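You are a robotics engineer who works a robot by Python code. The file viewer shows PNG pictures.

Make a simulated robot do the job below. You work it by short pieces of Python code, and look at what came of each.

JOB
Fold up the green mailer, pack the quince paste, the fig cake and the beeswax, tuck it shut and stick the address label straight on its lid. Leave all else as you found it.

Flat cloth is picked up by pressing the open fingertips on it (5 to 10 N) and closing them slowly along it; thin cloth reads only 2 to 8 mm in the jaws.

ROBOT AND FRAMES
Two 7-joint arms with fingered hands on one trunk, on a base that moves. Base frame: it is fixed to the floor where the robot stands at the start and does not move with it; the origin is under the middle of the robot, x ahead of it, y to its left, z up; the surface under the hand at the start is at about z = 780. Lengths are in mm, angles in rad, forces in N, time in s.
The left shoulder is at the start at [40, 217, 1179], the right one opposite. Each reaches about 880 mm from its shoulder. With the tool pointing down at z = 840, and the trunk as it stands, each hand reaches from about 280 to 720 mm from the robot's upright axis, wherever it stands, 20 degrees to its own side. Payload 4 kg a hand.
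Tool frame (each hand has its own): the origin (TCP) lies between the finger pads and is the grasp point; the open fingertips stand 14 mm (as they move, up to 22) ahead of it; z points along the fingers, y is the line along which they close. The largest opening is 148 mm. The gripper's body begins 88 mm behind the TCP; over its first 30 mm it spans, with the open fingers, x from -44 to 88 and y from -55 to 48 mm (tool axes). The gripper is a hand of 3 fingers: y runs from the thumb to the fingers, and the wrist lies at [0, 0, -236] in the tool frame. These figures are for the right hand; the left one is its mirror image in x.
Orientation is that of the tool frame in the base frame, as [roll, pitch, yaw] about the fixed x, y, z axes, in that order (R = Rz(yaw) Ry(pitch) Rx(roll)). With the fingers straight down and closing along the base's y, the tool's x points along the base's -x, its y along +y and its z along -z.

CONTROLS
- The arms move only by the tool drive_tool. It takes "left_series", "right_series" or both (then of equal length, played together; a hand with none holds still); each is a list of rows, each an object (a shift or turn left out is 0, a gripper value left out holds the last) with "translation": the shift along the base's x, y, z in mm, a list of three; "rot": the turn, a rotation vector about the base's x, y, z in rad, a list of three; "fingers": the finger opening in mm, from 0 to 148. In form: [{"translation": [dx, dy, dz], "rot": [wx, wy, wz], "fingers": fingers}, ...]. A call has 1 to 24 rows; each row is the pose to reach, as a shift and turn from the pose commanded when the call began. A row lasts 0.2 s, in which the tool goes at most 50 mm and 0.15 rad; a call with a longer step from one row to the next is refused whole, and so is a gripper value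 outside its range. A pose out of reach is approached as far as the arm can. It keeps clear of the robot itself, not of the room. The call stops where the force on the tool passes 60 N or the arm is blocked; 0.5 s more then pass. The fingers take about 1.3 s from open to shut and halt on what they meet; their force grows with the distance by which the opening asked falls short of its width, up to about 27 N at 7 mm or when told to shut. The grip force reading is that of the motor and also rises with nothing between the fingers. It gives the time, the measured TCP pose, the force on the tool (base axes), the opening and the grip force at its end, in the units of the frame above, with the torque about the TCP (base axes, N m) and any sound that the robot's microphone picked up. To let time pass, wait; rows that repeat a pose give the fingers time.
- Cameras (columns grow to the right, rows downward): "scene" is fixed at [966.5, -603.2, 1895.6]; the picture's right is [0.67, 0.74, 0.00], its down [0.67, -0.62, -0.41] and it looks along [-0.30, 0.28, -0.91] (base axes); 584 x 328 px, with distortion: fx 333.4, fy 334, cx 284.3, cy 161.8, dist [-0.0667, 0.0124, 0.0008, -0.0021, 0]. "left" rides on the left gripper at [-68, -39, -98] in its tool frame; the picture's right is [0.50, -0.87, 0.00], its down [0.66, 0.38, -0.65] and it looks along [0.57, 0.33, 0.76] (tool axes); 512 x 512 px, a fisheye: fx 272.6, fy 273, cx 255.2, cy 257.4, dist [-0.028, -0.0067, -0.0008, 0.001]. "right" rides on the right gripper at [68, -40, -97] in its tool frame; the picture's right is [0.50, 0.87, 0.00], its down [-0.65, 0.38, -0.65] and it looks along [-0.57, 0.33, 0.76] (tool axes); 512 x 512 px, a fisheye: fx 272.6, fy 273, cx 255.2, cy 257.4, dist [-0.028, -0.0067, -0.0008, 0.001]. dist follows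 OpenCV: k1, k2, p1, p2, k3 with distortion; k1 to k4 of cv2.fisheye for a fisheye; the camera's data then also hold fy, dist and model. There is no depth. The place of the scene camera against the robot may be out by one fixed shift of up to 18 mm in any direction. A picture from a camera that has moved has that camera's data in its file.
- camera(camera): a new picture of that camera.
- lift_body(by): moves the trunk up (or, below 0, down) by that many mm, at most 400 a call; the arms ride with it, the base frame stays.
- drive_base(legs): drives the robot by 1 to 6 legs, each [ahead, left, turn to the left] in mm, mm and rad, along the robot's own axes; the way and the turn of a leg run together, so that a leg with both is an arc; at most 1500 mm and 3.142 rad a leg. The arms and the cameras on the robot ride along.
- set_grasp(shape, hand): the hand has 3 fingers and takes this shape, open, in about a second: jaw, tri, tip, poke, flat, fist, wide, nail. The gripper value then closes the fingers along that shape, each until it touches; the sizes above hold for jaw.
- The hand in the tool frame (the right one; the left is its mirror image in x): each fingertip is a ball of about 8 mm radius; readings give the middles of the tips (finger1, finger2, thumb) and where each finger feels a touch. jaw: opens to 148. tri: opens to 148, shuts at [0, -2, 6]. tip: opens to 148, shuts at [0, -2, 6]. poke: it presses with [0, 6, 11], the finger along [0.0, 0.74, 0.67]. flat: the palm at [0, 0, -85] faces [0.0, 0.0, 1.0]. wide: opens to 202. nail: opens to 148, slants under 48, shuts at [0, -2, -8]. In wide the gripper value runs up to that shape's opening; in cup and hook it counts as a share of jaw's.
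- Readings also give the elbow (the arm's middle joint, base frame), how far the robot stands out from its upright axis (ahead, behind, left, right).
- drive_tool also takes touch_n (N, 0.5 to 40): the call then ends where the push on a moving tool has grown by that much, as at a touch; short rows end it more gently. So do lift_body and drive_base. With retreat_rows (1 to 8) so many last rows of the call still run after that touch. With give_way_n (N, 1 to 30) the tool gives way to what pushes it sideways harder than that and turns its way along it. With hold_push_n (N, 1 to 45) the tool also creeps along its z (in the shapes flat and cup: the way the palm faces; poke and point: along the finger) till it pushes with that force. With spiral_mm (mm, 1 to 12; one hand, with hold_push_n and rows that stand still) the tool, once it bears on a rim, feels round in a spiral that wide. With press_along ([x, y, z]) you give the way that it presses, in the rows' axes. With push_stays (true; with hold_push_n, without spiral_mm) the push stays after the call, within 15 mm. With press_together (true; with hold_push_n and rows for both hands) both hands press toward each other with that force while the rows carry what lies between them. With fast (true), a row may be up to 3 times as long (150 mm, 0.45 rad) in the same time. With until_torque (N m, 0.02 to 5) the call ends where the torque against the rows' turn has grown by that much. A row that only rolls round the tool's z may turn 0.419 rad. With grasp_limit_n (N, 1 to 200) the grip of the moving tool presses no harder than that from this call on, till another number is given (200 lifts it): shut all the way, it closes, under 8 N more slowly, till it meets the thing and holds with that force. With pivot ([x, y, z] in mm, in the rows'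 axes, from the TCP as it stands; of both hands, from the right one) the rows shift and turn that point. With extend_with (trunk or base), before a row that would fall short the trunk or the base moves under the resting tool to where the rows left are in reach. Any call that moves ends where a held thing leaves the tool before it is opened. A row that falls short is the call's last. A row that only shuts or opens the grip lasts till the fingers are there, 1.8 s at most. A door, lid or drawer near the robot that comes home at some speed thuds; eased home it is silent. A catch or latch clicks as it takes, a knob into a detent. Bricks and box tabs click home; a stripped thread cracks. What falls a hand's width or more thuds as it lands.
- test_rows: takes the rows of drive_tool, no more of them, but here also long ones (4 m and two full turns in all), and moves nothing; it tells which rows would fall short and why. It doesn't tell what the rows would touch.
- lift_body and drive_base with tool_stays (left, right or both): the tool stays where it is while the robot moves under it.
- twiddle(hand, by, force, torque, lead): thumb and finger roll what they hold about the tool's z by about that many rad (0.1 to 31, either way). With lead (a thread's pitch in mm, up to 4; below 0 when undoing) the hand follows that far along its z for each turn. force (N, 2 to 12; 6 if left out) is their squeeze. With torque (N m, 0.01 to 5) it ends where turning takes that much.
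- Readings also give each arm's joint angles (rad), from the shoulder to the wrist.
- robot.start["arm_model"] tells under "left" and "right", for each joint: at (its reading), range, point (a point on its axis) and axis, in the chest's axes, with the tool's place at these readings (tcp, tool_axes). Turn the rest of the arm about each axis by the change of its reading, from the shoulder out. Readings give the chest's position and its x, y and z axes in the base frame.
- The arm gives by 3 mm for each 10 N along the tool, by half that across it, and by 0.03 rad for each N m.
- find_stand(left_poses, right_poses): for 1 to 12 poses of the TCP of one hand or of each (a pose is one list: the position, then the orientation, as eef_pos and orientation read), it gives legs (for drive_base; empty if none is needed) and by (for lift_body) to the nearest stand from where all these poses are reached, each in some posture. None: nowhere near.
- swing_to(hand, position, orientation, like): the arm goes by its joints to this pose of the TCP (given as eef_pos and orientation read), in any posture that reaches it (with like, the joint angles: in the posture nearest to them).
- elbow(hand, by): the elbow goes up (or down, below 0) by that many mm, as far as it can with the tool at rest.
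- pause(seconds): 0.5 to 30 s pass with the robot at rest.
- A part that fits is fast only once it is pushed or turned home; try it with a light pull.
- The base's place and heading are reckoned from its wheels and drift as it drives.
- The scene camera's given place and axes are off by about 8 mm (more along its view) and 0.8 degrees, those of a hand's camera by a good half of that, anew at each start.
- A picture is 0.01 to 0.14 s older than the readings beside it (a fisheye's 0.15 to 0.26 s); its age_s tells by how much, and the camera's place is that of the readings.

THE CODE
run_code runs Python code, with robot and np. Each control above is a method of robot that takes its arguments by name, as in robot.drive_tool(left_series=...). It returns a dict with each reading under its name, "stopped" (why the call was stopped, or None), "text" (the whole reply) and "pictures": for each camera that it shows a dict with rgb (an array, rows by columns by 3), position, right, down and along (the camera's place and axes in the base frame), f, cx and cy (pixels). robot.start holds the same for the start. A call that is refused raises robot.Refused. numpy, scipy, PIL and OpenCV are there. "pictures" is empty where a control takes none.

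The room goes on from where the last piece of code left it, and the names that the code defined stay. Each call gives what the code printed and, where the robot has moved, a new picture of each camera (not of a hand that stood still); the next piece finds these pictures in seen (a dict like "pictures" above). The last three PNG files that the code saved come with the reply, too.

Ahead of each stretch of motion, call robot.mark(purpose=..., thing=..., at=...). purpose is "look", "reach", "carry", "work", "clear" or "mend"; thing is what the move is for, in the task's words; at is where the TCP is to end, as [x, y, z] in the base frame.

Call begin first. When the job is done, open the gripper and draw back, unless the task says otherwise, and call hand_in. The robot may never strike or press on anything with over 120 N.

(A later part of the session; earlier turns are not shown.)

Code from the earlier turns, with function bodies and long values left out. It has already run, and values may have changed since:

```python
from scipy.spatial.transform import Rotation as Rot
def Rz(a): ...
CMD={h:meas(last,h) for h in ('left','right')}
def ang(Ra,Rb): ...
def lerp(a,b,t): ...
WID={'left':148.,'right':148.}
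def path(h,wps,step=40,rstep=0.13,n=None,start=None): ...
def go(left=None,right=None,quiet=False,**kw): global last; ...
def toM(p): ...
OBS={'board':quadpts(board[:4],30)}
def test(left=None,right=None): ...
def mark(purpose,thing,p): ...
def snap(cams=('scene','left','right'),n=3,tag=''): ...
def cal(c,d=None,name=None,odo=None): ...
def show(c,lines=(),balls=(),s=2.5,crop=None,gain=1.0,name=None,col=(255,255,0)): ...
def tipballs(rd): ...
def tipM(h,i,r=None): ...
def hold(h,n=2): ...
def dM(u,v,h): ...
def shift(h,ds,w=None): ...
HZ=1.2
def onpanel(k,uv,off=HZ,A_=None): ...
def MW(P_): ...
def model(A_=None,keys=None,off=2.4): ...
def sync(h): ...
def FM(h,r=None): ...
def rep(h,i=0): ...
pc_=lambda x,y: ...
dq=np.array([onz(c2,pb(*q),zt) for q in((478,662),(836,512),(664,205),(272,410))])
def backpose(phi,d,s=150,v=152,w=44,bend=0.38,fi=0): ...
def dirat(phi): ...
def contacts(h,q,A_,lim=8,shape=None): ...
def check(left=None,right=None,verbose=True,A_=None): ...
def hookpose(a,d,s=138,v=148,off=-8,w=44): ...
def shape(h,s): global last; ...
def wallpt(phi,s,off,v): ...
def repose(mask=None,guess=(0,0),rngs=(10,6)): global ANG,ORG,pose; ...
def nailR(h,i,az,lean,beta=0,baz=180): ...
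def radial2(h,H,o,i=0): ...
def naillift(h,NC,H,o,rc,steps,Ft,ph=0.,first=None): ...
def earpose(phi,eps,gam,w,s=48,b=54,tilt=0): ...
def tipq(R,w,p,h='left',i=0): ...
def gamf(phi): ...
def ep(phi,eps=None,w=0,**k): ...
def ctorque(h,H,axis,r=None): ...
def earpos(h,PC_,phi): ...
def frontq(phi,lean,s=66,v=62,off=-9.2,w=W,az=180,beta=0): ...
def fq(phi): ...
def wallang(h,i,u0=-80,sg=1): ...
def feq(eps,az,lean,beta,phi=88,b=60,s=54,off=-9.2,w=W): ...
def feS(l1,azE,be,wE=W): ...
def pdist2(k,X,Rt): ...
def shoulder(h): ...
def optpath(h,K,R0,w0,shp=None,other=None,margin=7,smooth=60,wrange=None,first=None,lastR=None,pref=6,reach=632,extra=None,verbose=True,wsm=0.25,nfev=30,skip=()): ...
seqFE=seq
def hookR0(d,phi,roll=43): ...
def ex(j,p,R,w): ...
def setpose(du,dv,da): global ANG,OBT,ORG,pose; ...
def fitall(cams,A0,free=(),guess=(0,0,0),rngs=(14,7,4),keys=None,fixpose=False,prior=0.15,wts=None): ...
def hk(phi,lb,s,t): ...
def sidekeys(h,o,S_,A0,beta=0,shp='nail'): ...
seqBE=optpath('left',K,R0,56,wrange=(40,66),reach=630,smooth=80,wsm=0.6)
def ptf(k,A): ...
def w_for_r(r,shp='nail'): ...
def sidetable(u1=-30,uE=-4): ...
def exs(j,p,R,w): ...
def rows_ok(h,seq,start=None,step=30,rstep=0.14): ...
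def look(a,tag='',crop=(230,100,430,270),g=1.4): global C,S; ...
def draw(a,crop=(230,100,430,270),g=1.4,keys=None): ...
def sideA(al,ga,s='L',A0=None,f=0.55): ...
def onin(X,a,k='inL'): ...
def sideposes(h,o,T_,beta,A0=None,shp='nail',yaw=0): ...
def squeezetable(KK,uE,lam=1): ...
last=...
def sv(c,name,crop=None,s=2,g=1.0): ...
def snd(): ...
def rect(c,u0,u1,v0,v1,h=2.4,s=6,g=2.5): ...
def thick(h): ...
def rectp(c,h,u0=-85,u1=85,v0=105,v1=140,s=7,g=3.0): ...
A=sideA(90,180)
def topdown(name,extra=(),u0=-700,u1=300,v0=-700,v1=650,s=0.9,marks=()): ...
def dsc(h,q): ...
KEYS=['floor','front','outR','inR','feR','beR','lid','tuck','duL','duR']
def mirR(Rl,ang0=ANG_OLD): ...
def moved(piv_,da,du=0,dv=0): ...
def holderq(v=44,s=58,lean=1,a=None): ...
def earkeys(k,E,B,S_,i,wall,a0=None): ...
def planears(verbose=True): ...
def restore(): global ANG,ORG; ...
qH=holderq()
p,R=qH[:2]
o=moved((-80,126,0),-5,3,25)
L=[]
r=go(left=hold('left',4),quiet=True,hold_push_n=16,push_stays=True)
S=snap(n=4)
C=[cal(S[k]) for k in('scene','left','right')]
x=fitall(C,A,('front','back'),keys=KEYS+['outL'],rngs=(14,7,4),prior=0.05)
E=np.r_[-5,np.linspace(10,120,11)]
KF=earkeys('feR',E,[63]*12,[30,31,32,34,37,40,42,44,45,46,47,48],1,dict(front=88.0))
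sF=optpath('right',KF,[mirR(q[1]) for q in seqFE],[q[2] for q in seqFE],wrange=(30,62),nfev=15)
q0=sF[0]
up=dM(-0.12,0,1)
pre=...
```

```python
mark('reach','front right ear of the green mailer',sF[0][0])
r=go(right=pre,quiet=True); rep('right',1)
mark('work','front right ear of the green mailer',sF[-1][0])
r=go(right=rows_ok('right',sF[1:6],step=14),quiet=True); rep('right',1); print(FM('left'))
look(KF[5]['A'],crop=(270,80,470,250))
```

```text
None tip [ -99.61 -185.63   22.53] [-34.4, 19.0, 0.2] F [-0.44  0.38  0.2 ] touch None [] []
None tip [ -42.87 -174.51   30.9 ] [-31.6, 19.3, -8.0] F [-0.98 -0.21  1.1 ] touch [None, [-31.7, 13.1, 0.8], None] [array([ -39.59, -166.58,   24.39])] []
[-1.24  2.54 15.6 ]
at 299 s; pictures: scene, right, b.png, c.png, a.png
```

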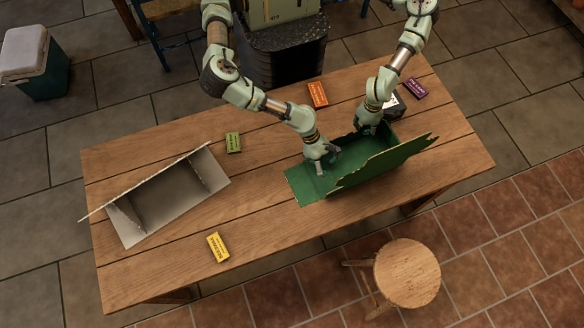

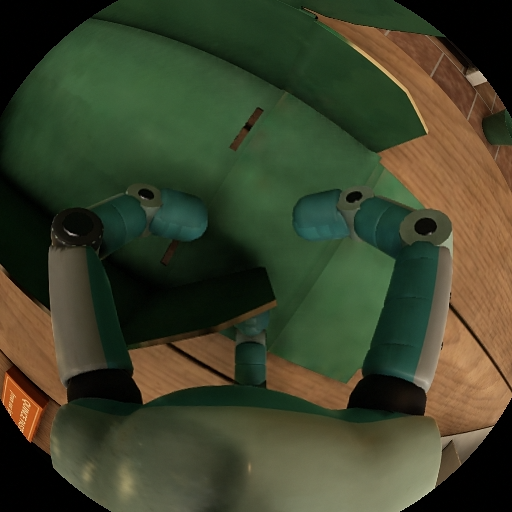

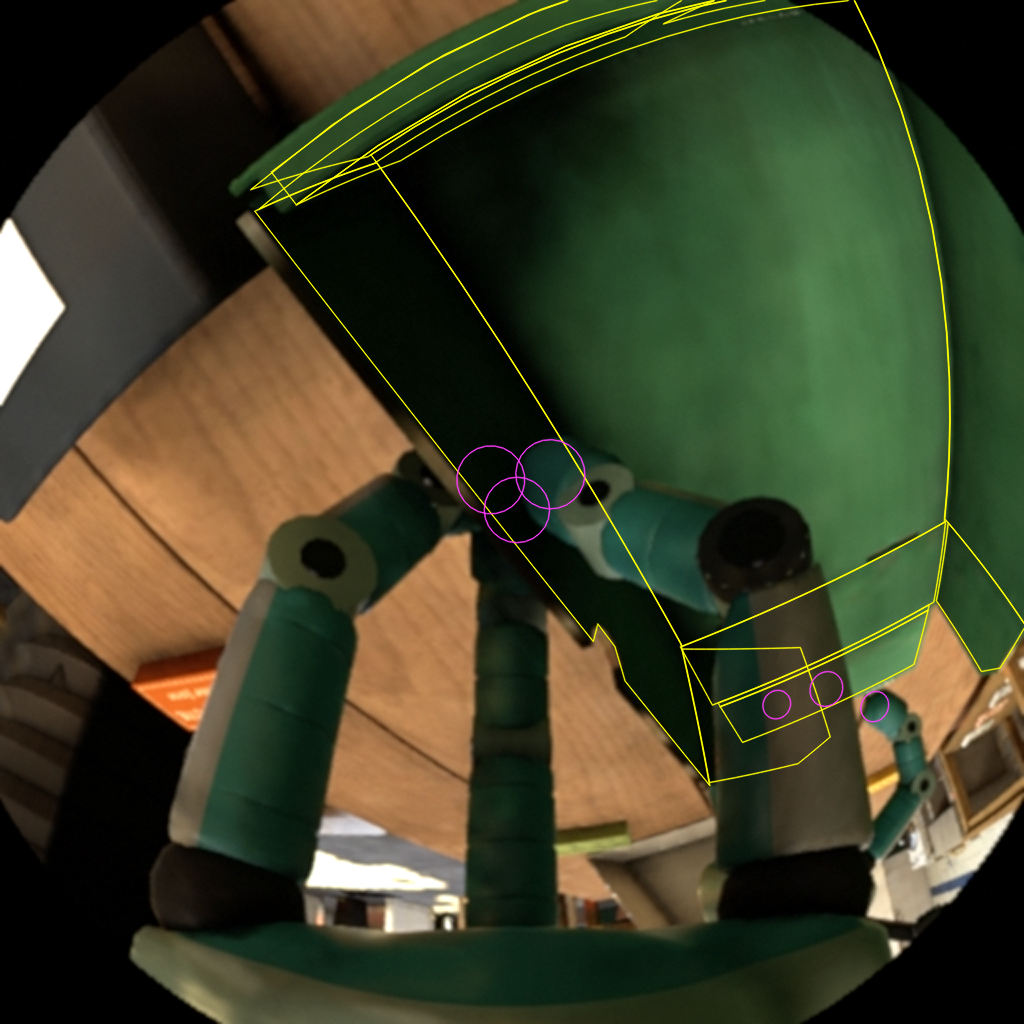

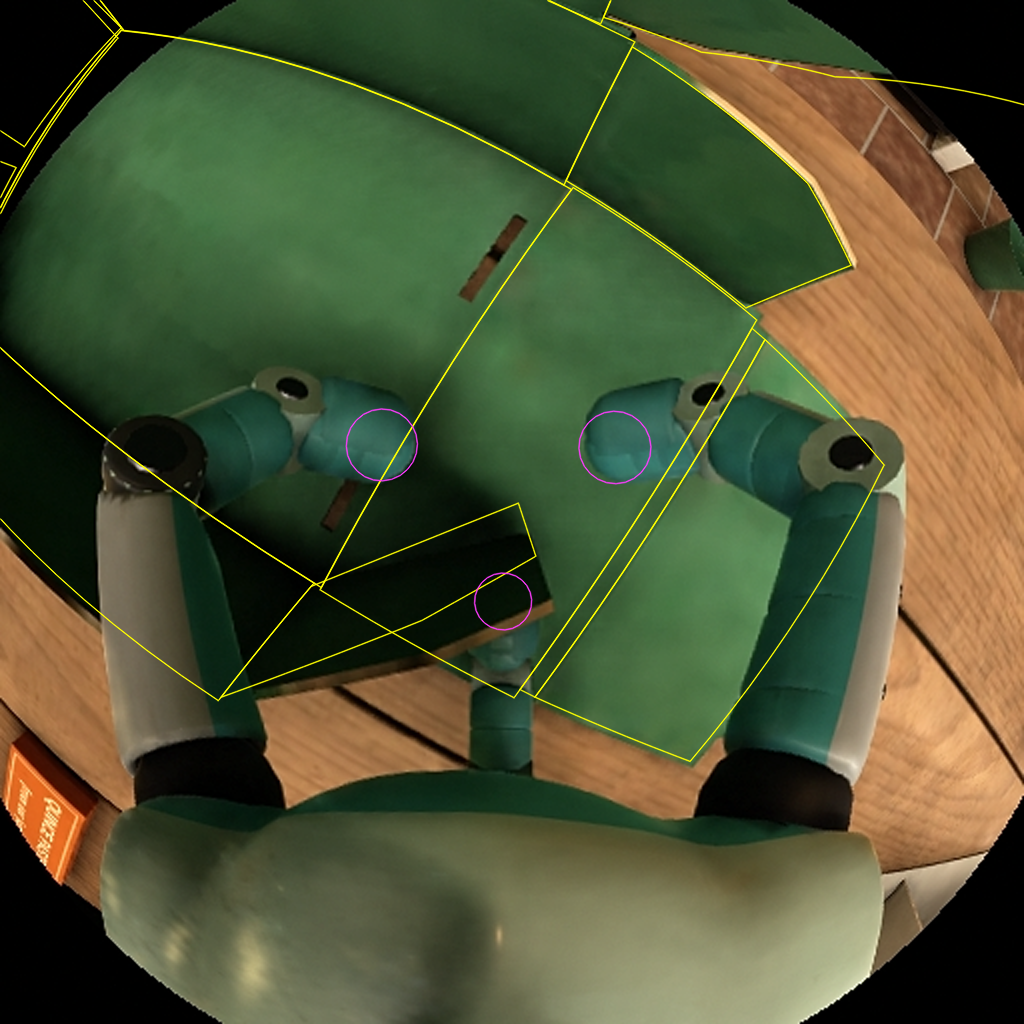

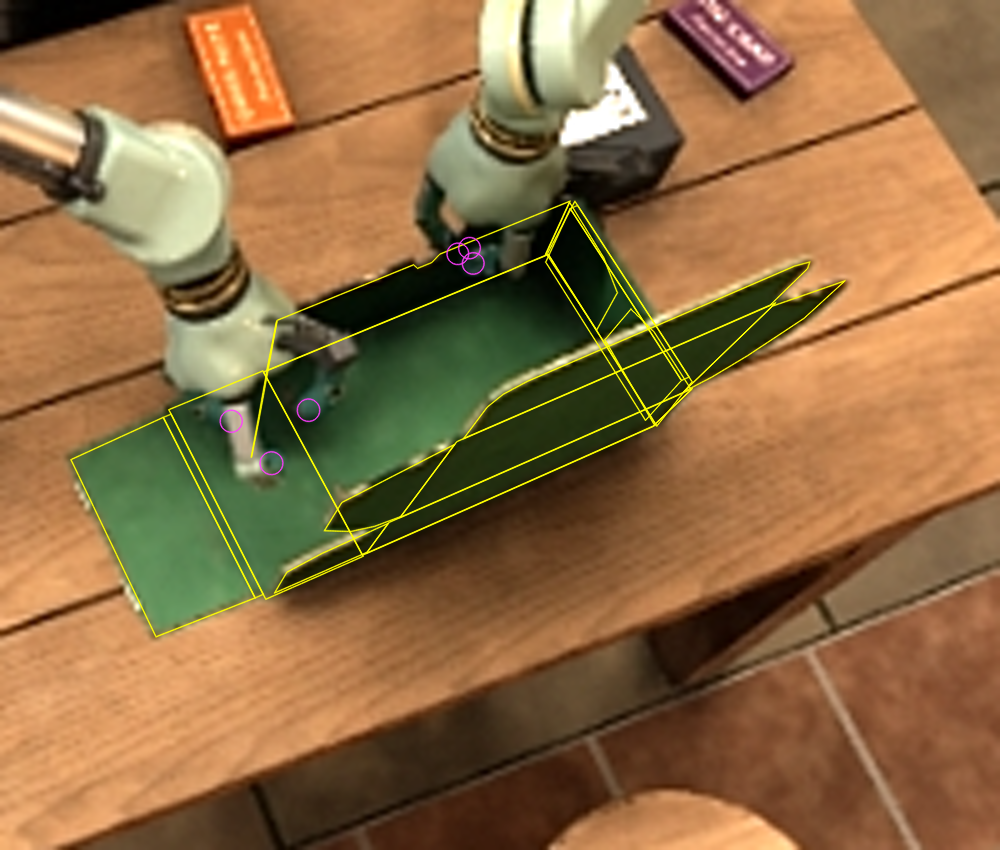

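```python
def earang(h,i,u0):
    t=thick(h); 
    if not t or t[i] is None: return None
    X=np.array(t[i]); du=(X[0]-u0)*(-np.sign(u0))+0.035*X[2]; b=np.hypot(du,-X[1]-123)
    return round(float(np.degrees(np.arctan2(du,-X[1]-123)+1.2/b)),1),round(b,1),X[2]
r=go(right=rows_ok('right',sF[6:],step=14)+[sF[-1]],quiet=True); rep('right',1); print(earang('right',1,-80),last['right_width'],last['right_fingertips'])
look(KF[-1]['A'],crop=(270,80,470,250))
```

```text
None tip [-23.06 -99.69  42.95] [-25.0, 13.8, -7.9] F [ 0.54 -0.04 -0.3 ] touch [None, [-27.0, 8.5, -7.9], None] [array([-26.54, -95.22,  42.82])] []
(117.9, np.float64(61.6), np.float64(42.8)) 41.5 [[24.5, 13.5, -8.1], [-25.0, 13.8, -7.9], [0.3, -28.3, -7.4]]
at 301 s; pictures: scene, right, b.png, c.png, a.png
```

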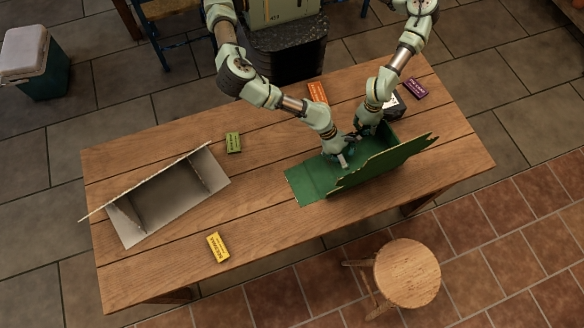

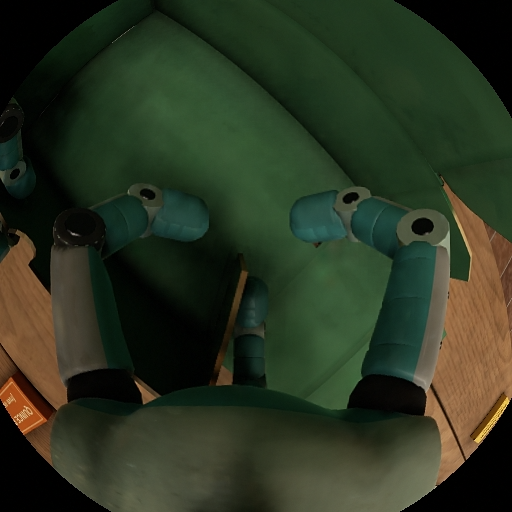

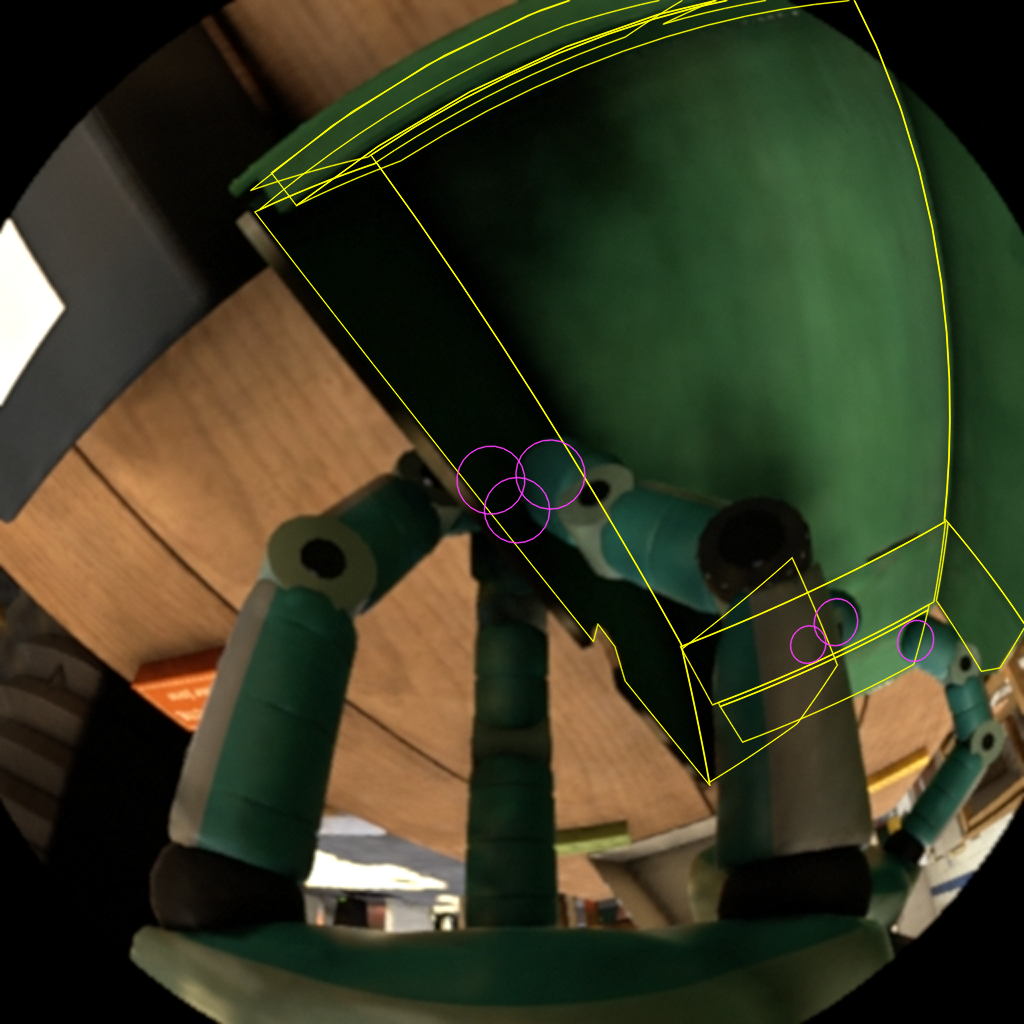

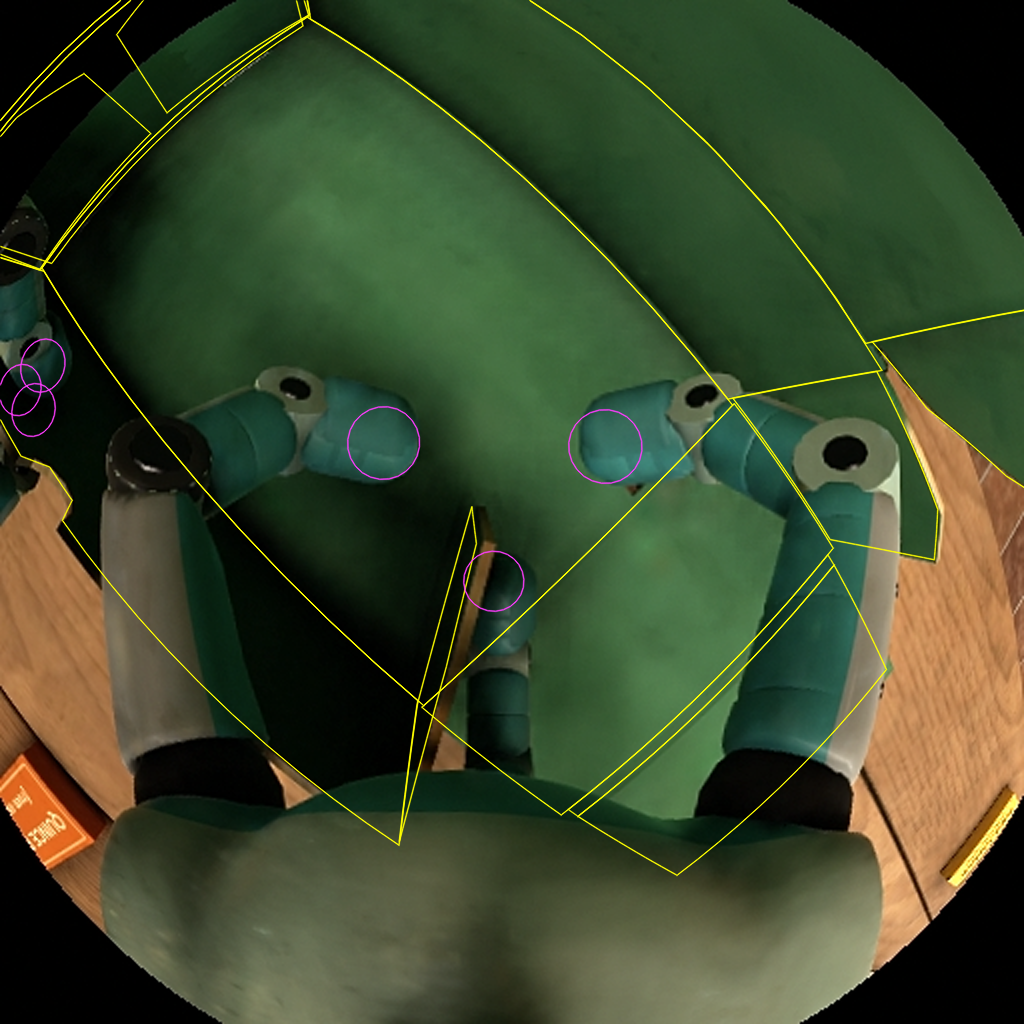

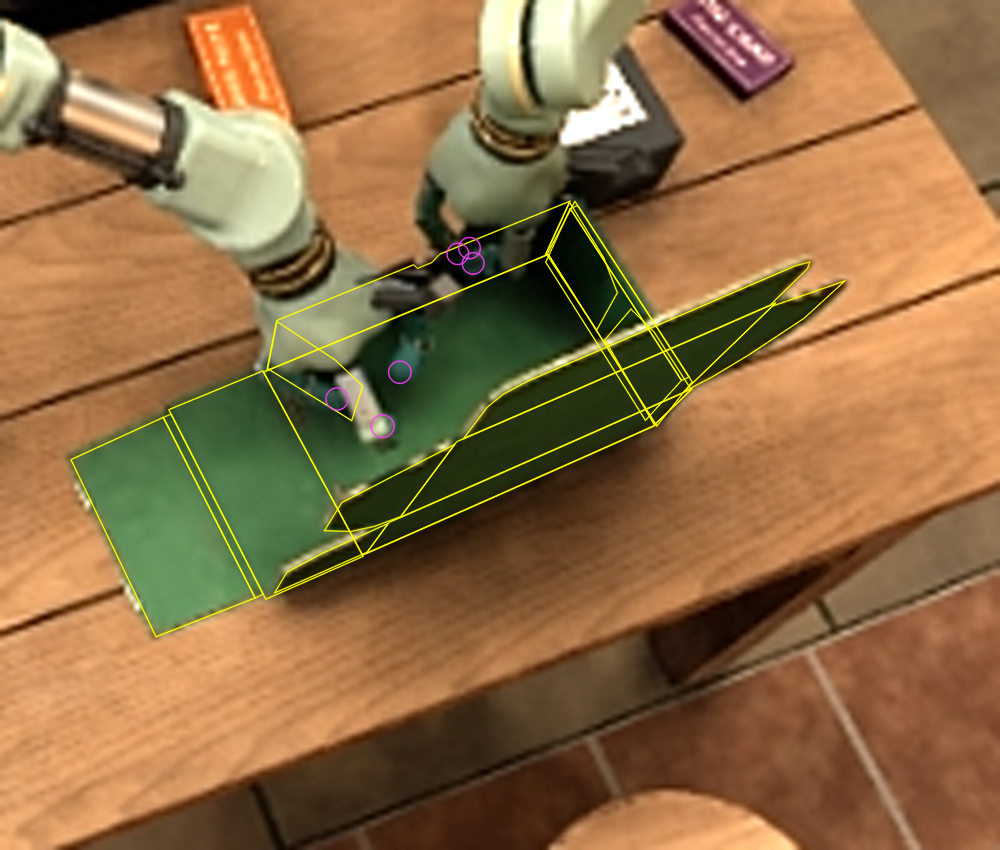

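```python
r=go(right=shift('right',[(-1,2,0)]*2),quiet=True); last=robot.pause(seconds=2.5); print(earang('right',1,-80))
back=rows_ok('right',[sF[10],sF[9],sF[8],lerp(sF[8],sF[7],0.6)],step=8)
r=go(right=back,quiet=True); rep('right',1); print(earang('right',1,-80))
A['feR']=90
look(A,crop=(270,80,470,250))
```

```text
(121.5, np.float64(62.6), np.float64(41.8))
None tip [ -21.76 -143.64   37.8 ] [-25.6, 15.3, -7.8] F [-0.48 -0.47 -0.2 ] touch None [] []
None
at 306 s; pictures: scene, right, b.png, c.png, a.png
```

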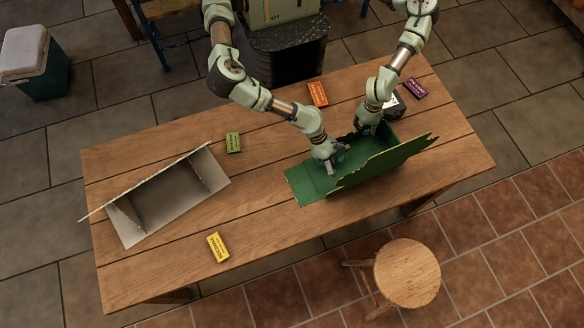

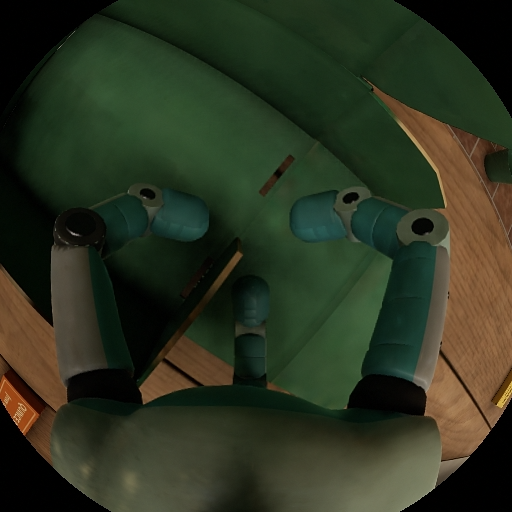

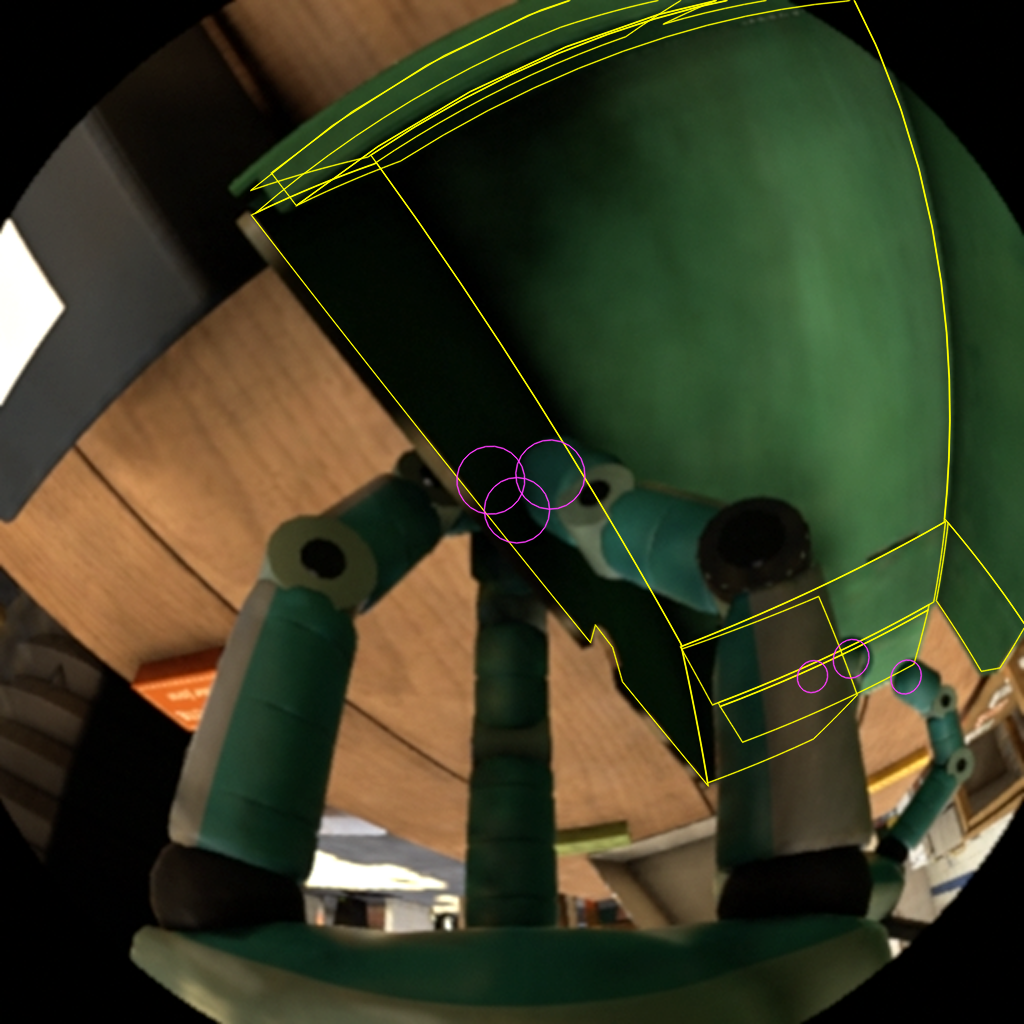

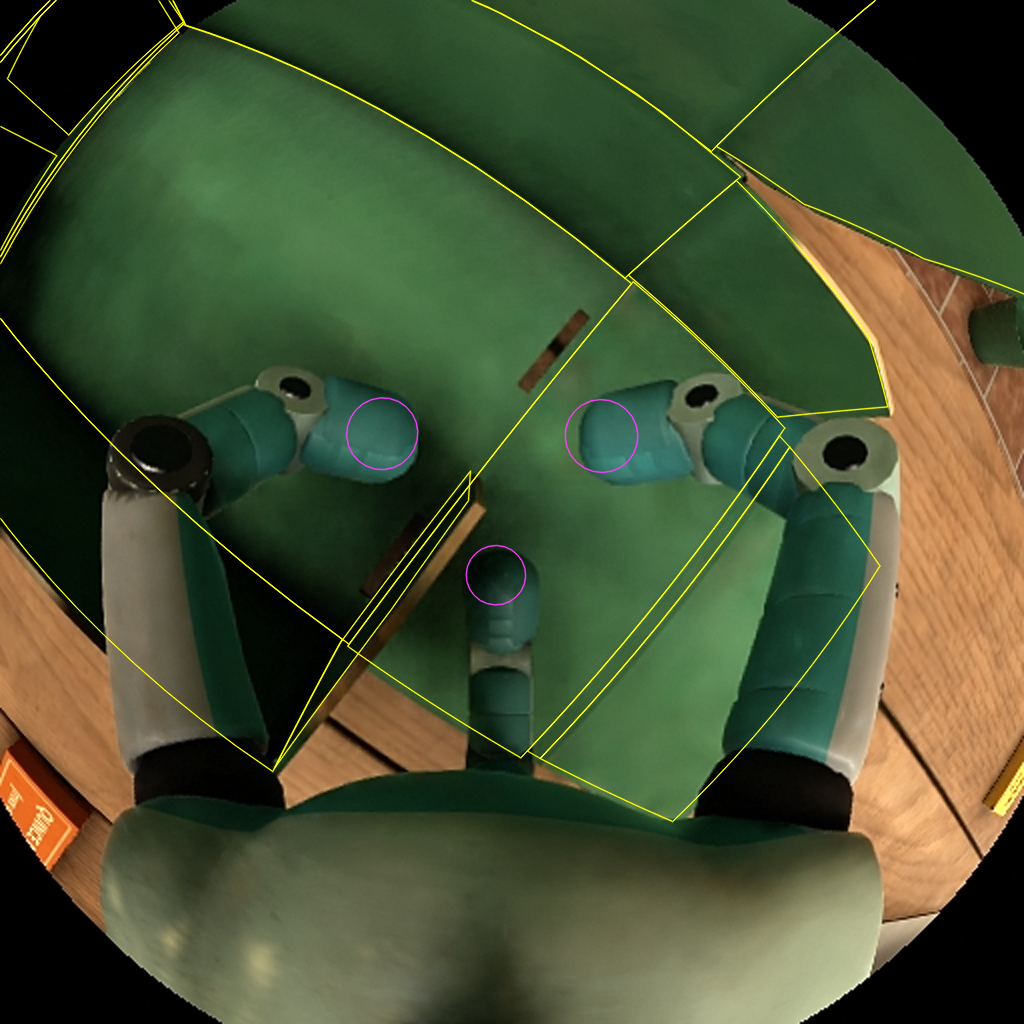

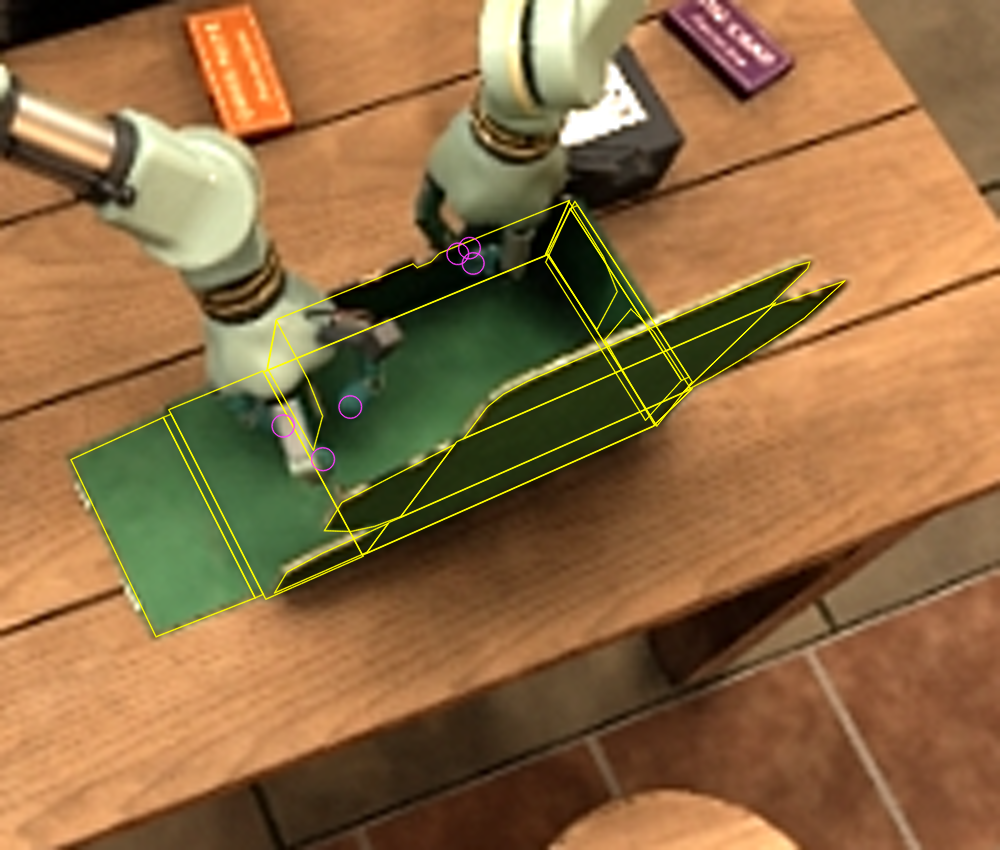

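```python
A['feR']=87
E=np.r_[-6,np.linspace(10,121,11)]
KB=earkeys('beR',E,[65,64,63,62,61,60,59,59,59,59,59,59],[24,25,28,36,44,50,54,55,55,55,55,55],0,dict(back=88.5))
KB[0]['A']['back']=86; KB[0]['p']=onpanel('beR',(104,-188),HZ-9.2-7,dict(A,back=86,beR=0))
sB=optpath('right',KB,[mirR(q[1]) for q in seqBE],[q[2] for q in seqBE],wrange=(40,74),nfev=15)
q0=sB[0]; cur=(CMD['right'][0],CMD['right'][1],WID['right'])
def spl(qs,n):
    """smooth path through poses"""
    from scipy.interpolate import CubicSpline
    from scipy.spatial.transform import RotationSpline
    d=np.array([0]+[max(np.linalg.norm(a[0]-b[0])/40,ang(a[1],b[1])/0.13,0.3) for a,b in zip(qs,qs[1:])]); t=np.cumsum(d)
    n=n or int(np.ceil(t[-1]*1.15)); ts=np.linspace(0,t[-1],n+1)[1:]
    P=CubicSpline(t,[q[0] for q in qs],bc_type='natural')(ts); R=RotationSpline(t,Rot.from_matrix([q[1] for q in qs]))(ts).as_matrix(); W=np.interp(ts,t,[q[2] for q in qs])
    return [(p,r,float(w)) for p,r,w in zip(P,R,W)]
wps=[cur,(cur[0]+dM(18,-4,22),cur[1],52),(MW(np.array([35,-165,88.])),lerp(cur,q0,0.4)[1],66),(q0[0]+dM(0,-42,14),lerp(cur,q0,0.9)[1],q0[2]),(q0[0]+dM(0,-18,3),q0[1],q0[2]),q0]
pre=spl(wps,12)
for q in pre: print(toM(q[0]).round(),round(q[2]),contacts('right',q,A,12))
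check(None,pre+sB[1:]); test(None,pre+sB[1:])
```

```text
cost 41
  0 d [-0.28 -0.75  0.6 ] f0az -36 w 74 turn 0.00 []
  1 d [-0.23 -0.77  0.6 ] f0az -38 w 70 turn 0.11 ['beR~f0.2 0']
  2 d [-0.18 -0.78  0.6 ] f0az -40 w 67 turn 0.11 ['beR~f0.2 -0']
  3 d [-0.15 -0.8   0.58] f0az -43 w 65 turn 0.11 ['beR~f0.2 -0']
  4 d [-0.12 -0.82  0.56] f0az -47 w 65 turn 0.10 ['beR~f0.2 -0']
  5 d [-0.11 -0.84  0.54] f0az -51 w 65 turn 0.09 ['beR~f0.2 0']
  6 d [-0.13 -0.84  0.52] f0az -55 w 67 turn 0.07 ['beR~f0.2 -0']
  7 d [-0.17 -0.84  0.51] f0az -57 w 67 turn 0.05 ['beR~f0.2 -0']
  8 d [-0.22 -0.83  0.51] f0az -59 w 67 turn 0.05 ['beR~f0.2 -0']
  9 d [-0.28 -0.82  0.5 ] f0az -60 w 66 turn 0.06 ['beR~f0.2 -0']
  10 d [-0.33 -0.81  0.49] f0az -61 w 66 turn 0.06 ['beR~f0.2 0']
  11 d [-0.38 -0.79  0.48] f0az -62 w 67 turn 0.05 ['beR~f0.2 0']
[  17. -128.   75.] 51 ['feR~f1.2 12']
[  27. -133.   88.] 55 ['duR~f0.1 11']
[  31. -139.   93.] 58 ['duR~f0.1 7']
[  33. -149.   92.] 62 ['duR~f0.1 11']
[  34. -162.   89.] 65 []
[  39. -179.   85.] 67 []
[  45. -197.   80.] 69 []
[  52. -211.   75.] 70 []
[  58. -218.   68.] 72 []
[  62. -212.   58.] 74 []
[  63. -192.   47.] 74 ['beR~f2.2 8']
[  62. -167.   42.] 74 ['beR~f0.2 6', 'outR~f1.2 8', 'duR~f2.2 11']
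23 rows {'r -ik': (-0.2, 8), 'r table': (11, 11, 'f1.2'), 'hands': (78, 22, 'f1.0', 'f1.1'), 'r board': (21, 8, 'fore')}
  right [ 1.39  0.44 -1.73  1.29 -0.93  0.42 -0.6 ] elbow [-283. -437.  278.]
every row is in reach
right fingertips at the last pose, as now bent (base frame): [[776.0, -149.0, 844.0], [751.0, -110.0, 863.0], [791.0, -129.0, 888.0]]
at 306 s; pictures: scene
```

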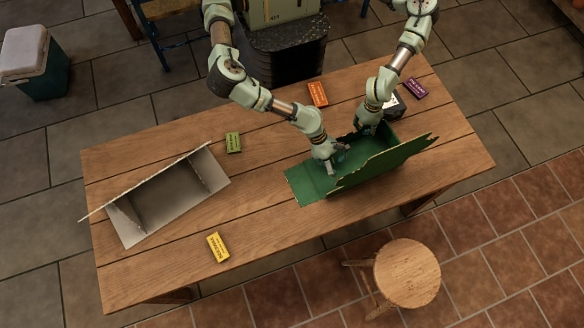

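```python
wps=[cur,(cur[0]+dM(15,-6,24),cur[1],50),(MW(np.array([24,-162,90.])),lerp(cur,q0,0.3)[1],62),(q0[0]+dM(-4,-36,20),lerp(cur,q0,0.8)[1],q0[2]),(q0[0]+dM(0,-17,4),q0[1],q0[2]),q0]
pre=spl(wps,12)
for q in pre: print(toM(q[0]).round(),round(q[2]),contacts('right',q,A,12))
check(None,pre)
mark('reach','back right ear of the green mailer',q0[0])
r=go(right=rows_ok('right',pre[:8],step=45),quiet=True); rep('right',0); print(toM(last['right_elbow']),last['right_joint angles'])
check(None,pre[8:]+sB[1:])
```

```text
[  14. -129.   77.] 49 []
[  21. -137.   89.] 53 []
[  23. -148.   93.] 57 []
[  24. -160.   91.] 61 []
[  27. -172.   87.] 64 []
[  34. -183.   83.] 66 []
[  42. -193.   77.] 69 []
[  50. -200.   71.] 71 []
[  57. -203.   64.] 73 []
[  61. -200.   56.] 74 []
[  62. -189.   48.] 74 ['beR~f2.2 8']
[  62. -167.   42.] 74 ['beR~f0.2 6', 'outR~f1.2 8', 'duR~f2.2 11']
12 rows {'r -ik': (-0.2, 9), 'r table': (11, 11, 'f1.2'), 'hands': (95, 0, 'body-122', 'f2.0'), 'r board': (29, 8, 'fore')}
  right [ 1.31  0.29 -1.58  0.6  -0.98  1.09 -1.79] elbow [-270. -385.  254.]
None tip [  89.62 -222.93   54.68] [39.1, 22.0, 5.9] F [0.1  0.03 1.1 ] touch None [] []
[-282.27 -447.52  302.1 ] [1.454, 0.466, -1.728, 1.014, -1.206, 0.888, -1.506]
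15 rows {'r -ik': (-0.2, 0), 'r board': (28, 0, 'fore'), 'r table': (11, 3, 'f1.2'), 'hands': (78, 14, 'f1.0', 'f1.1')}
  right [ 1.38  0.44 -1.71  1.29 -0.97  0.43 -0.57] elbow [-283. -438.  276.]
at 308 s; pictures: scene, right
```

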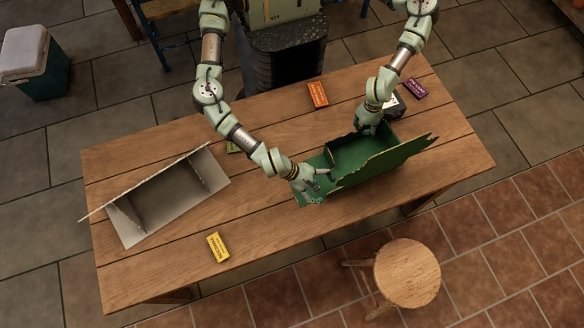

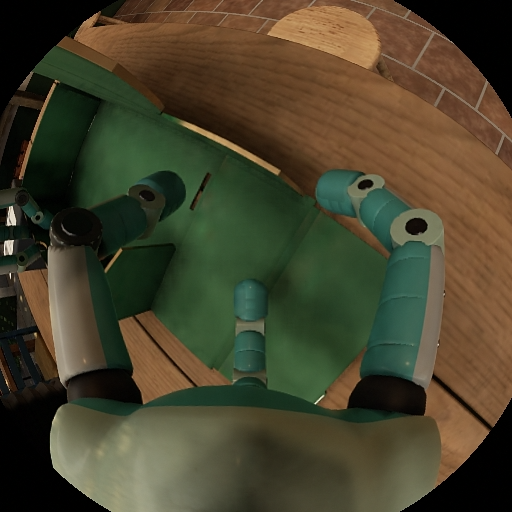

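```python
print(toM(CMD['right'][0]),toM(last['right_eef_pos'])); sync('right')
S=snap(n=3); C=[cal(S[k]) for k in('scene','left','right')]
show(C[2],model(A,None,1.2),tipballs(last),s=2,name='c1.png',gain=1.3)
r=go(right=rows_ok('right',pre[8:],step=30),quiet=True); rep('right',0); print([tipM('right',i) for i in range(3)])
look(A,crop=(270,80,470,250))
```

```text
[  50.35 -199.73   71.05] [  50.54 -201.74   63.1 ]
None tip [  98.46 -185.95   21.01] [38.6, 22.8, 6.3] F [ 0.57 -0.13  0.1 ] touch None [] []
[array([  98.46, -185.95,   21.01]), array([  24.99, -164.81,   16.05]), array([  69.91, -134.91,   72.06])]
at 310 s; pictures: scene, right, b.png, c.png, a.png
```

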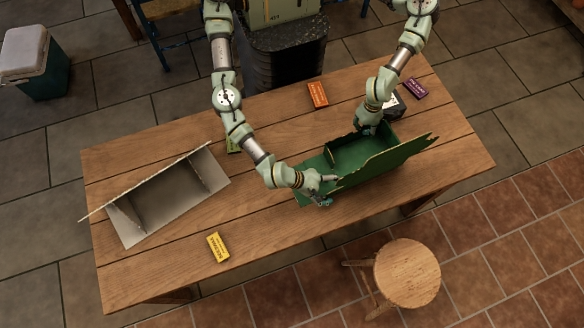

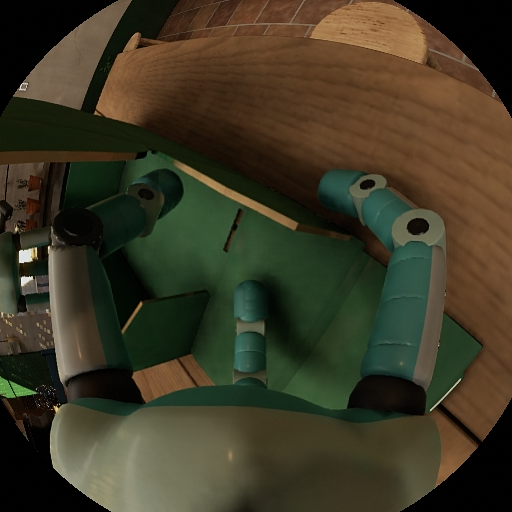

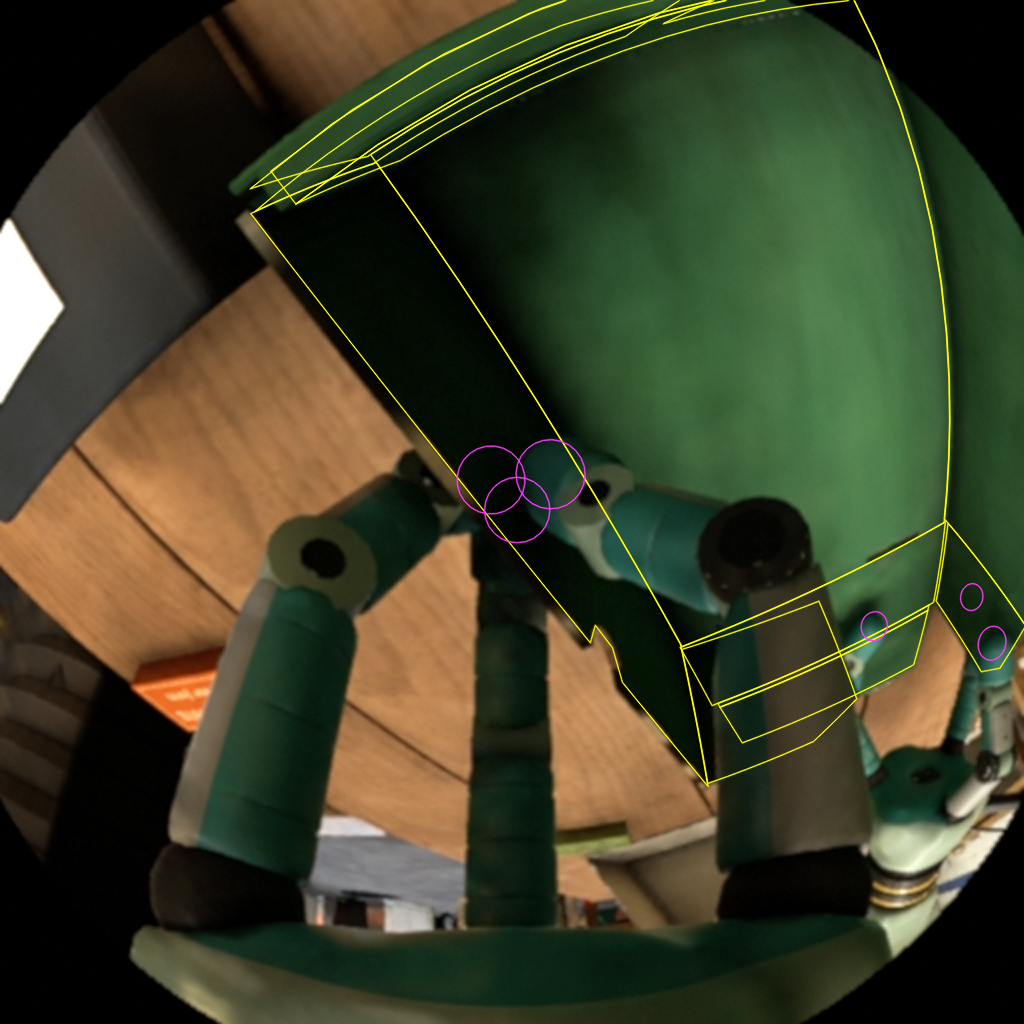

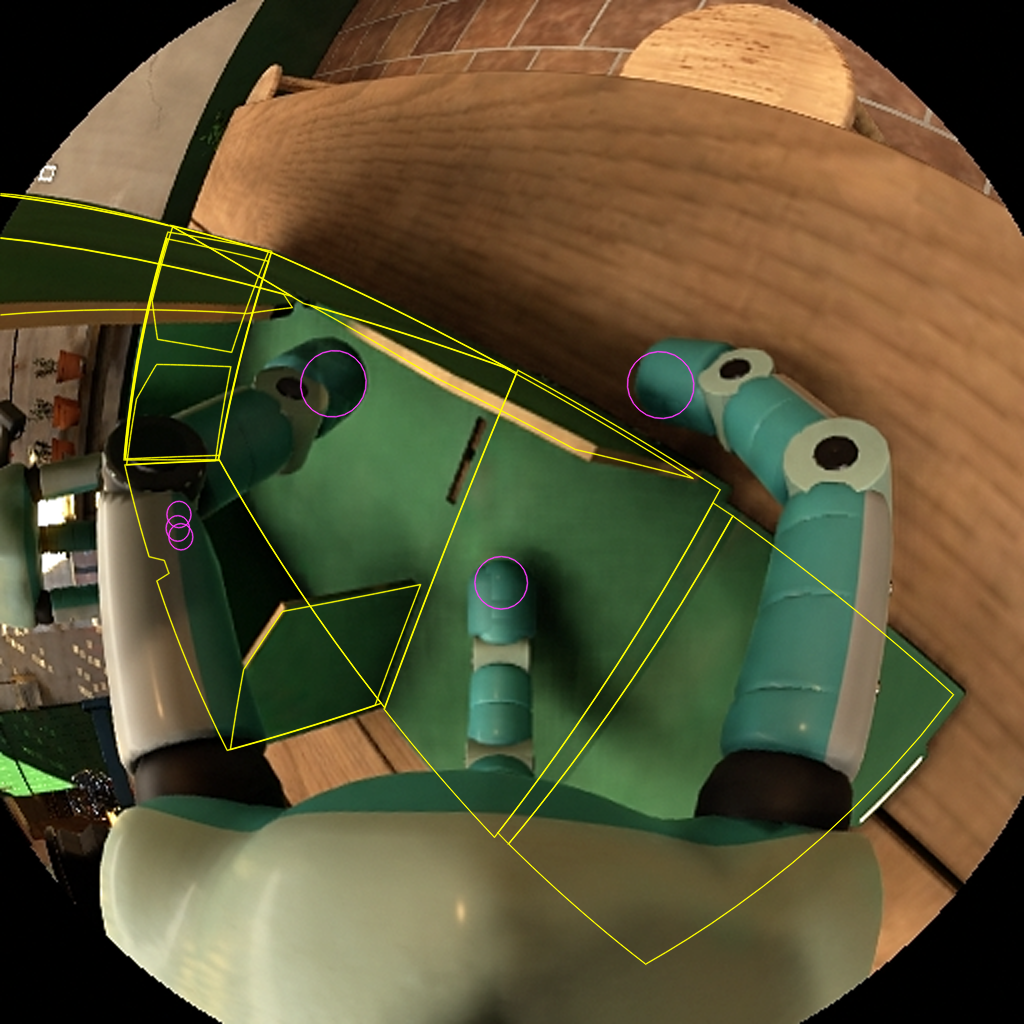

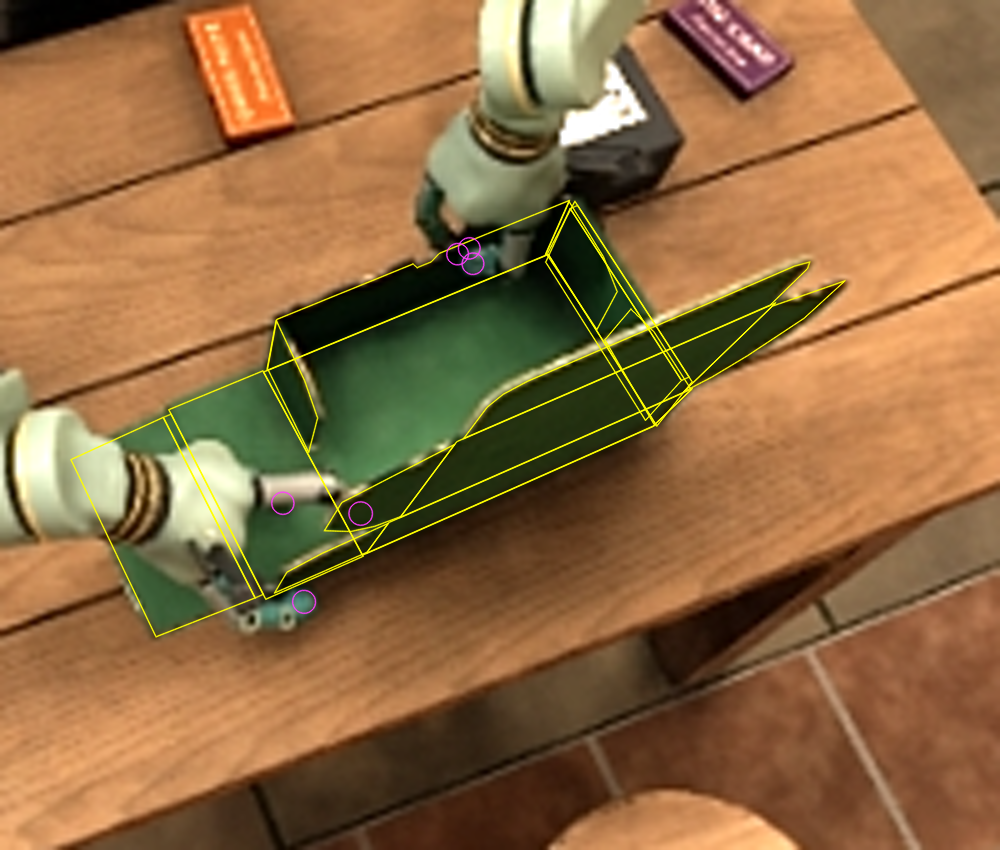

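```python
mark('work','back right ear of the green mailer',sB[-1][0])
r=go(right=rows_ok('right',sB[1:7],step=14),quiet=True); rep('right',0); print(earang('right',0,80),FM('left'))
if not r['stopped'] and np.linalg.norm(FM('right'))<5 and earang('right',0,80):
    r=go(right=rows_ok('right',sB[7:],step=14)+[sB[-1]],quiet=True); rep('right',0); print(earang('right',0,80),FM('left'))
look(KB[-1]['A'],crop=(270,80,470,250))
```

```text
None tip [  37.14 -161.79   45.81] [47.4, 26.8, 3.7] F [ 0.65 -1.05  0.2 ] touch [[44.8, 31.9, 12.4], None, None] [array([  33.13, -155.18,   38.84])] []
(57.5, np.float64(58.0), np.float64(38.8)) [-1.36  3.24 16.5 ]
None tip [ 23.67 -98.86  56.73] [35.1, 21.1, 3.3] F [-0.13 -0.57 -0.2 ] touch [[37.4, 16.4, 13.3], None, None] [array([ 31.86, -91.38,  54.63])] []
(123.4, np.float64(59.2), np.float64(54.6)) [-1.02  2.19 16.8 ]
at 314 s; pictures: scene, right, b.png, c.png, a.png
```

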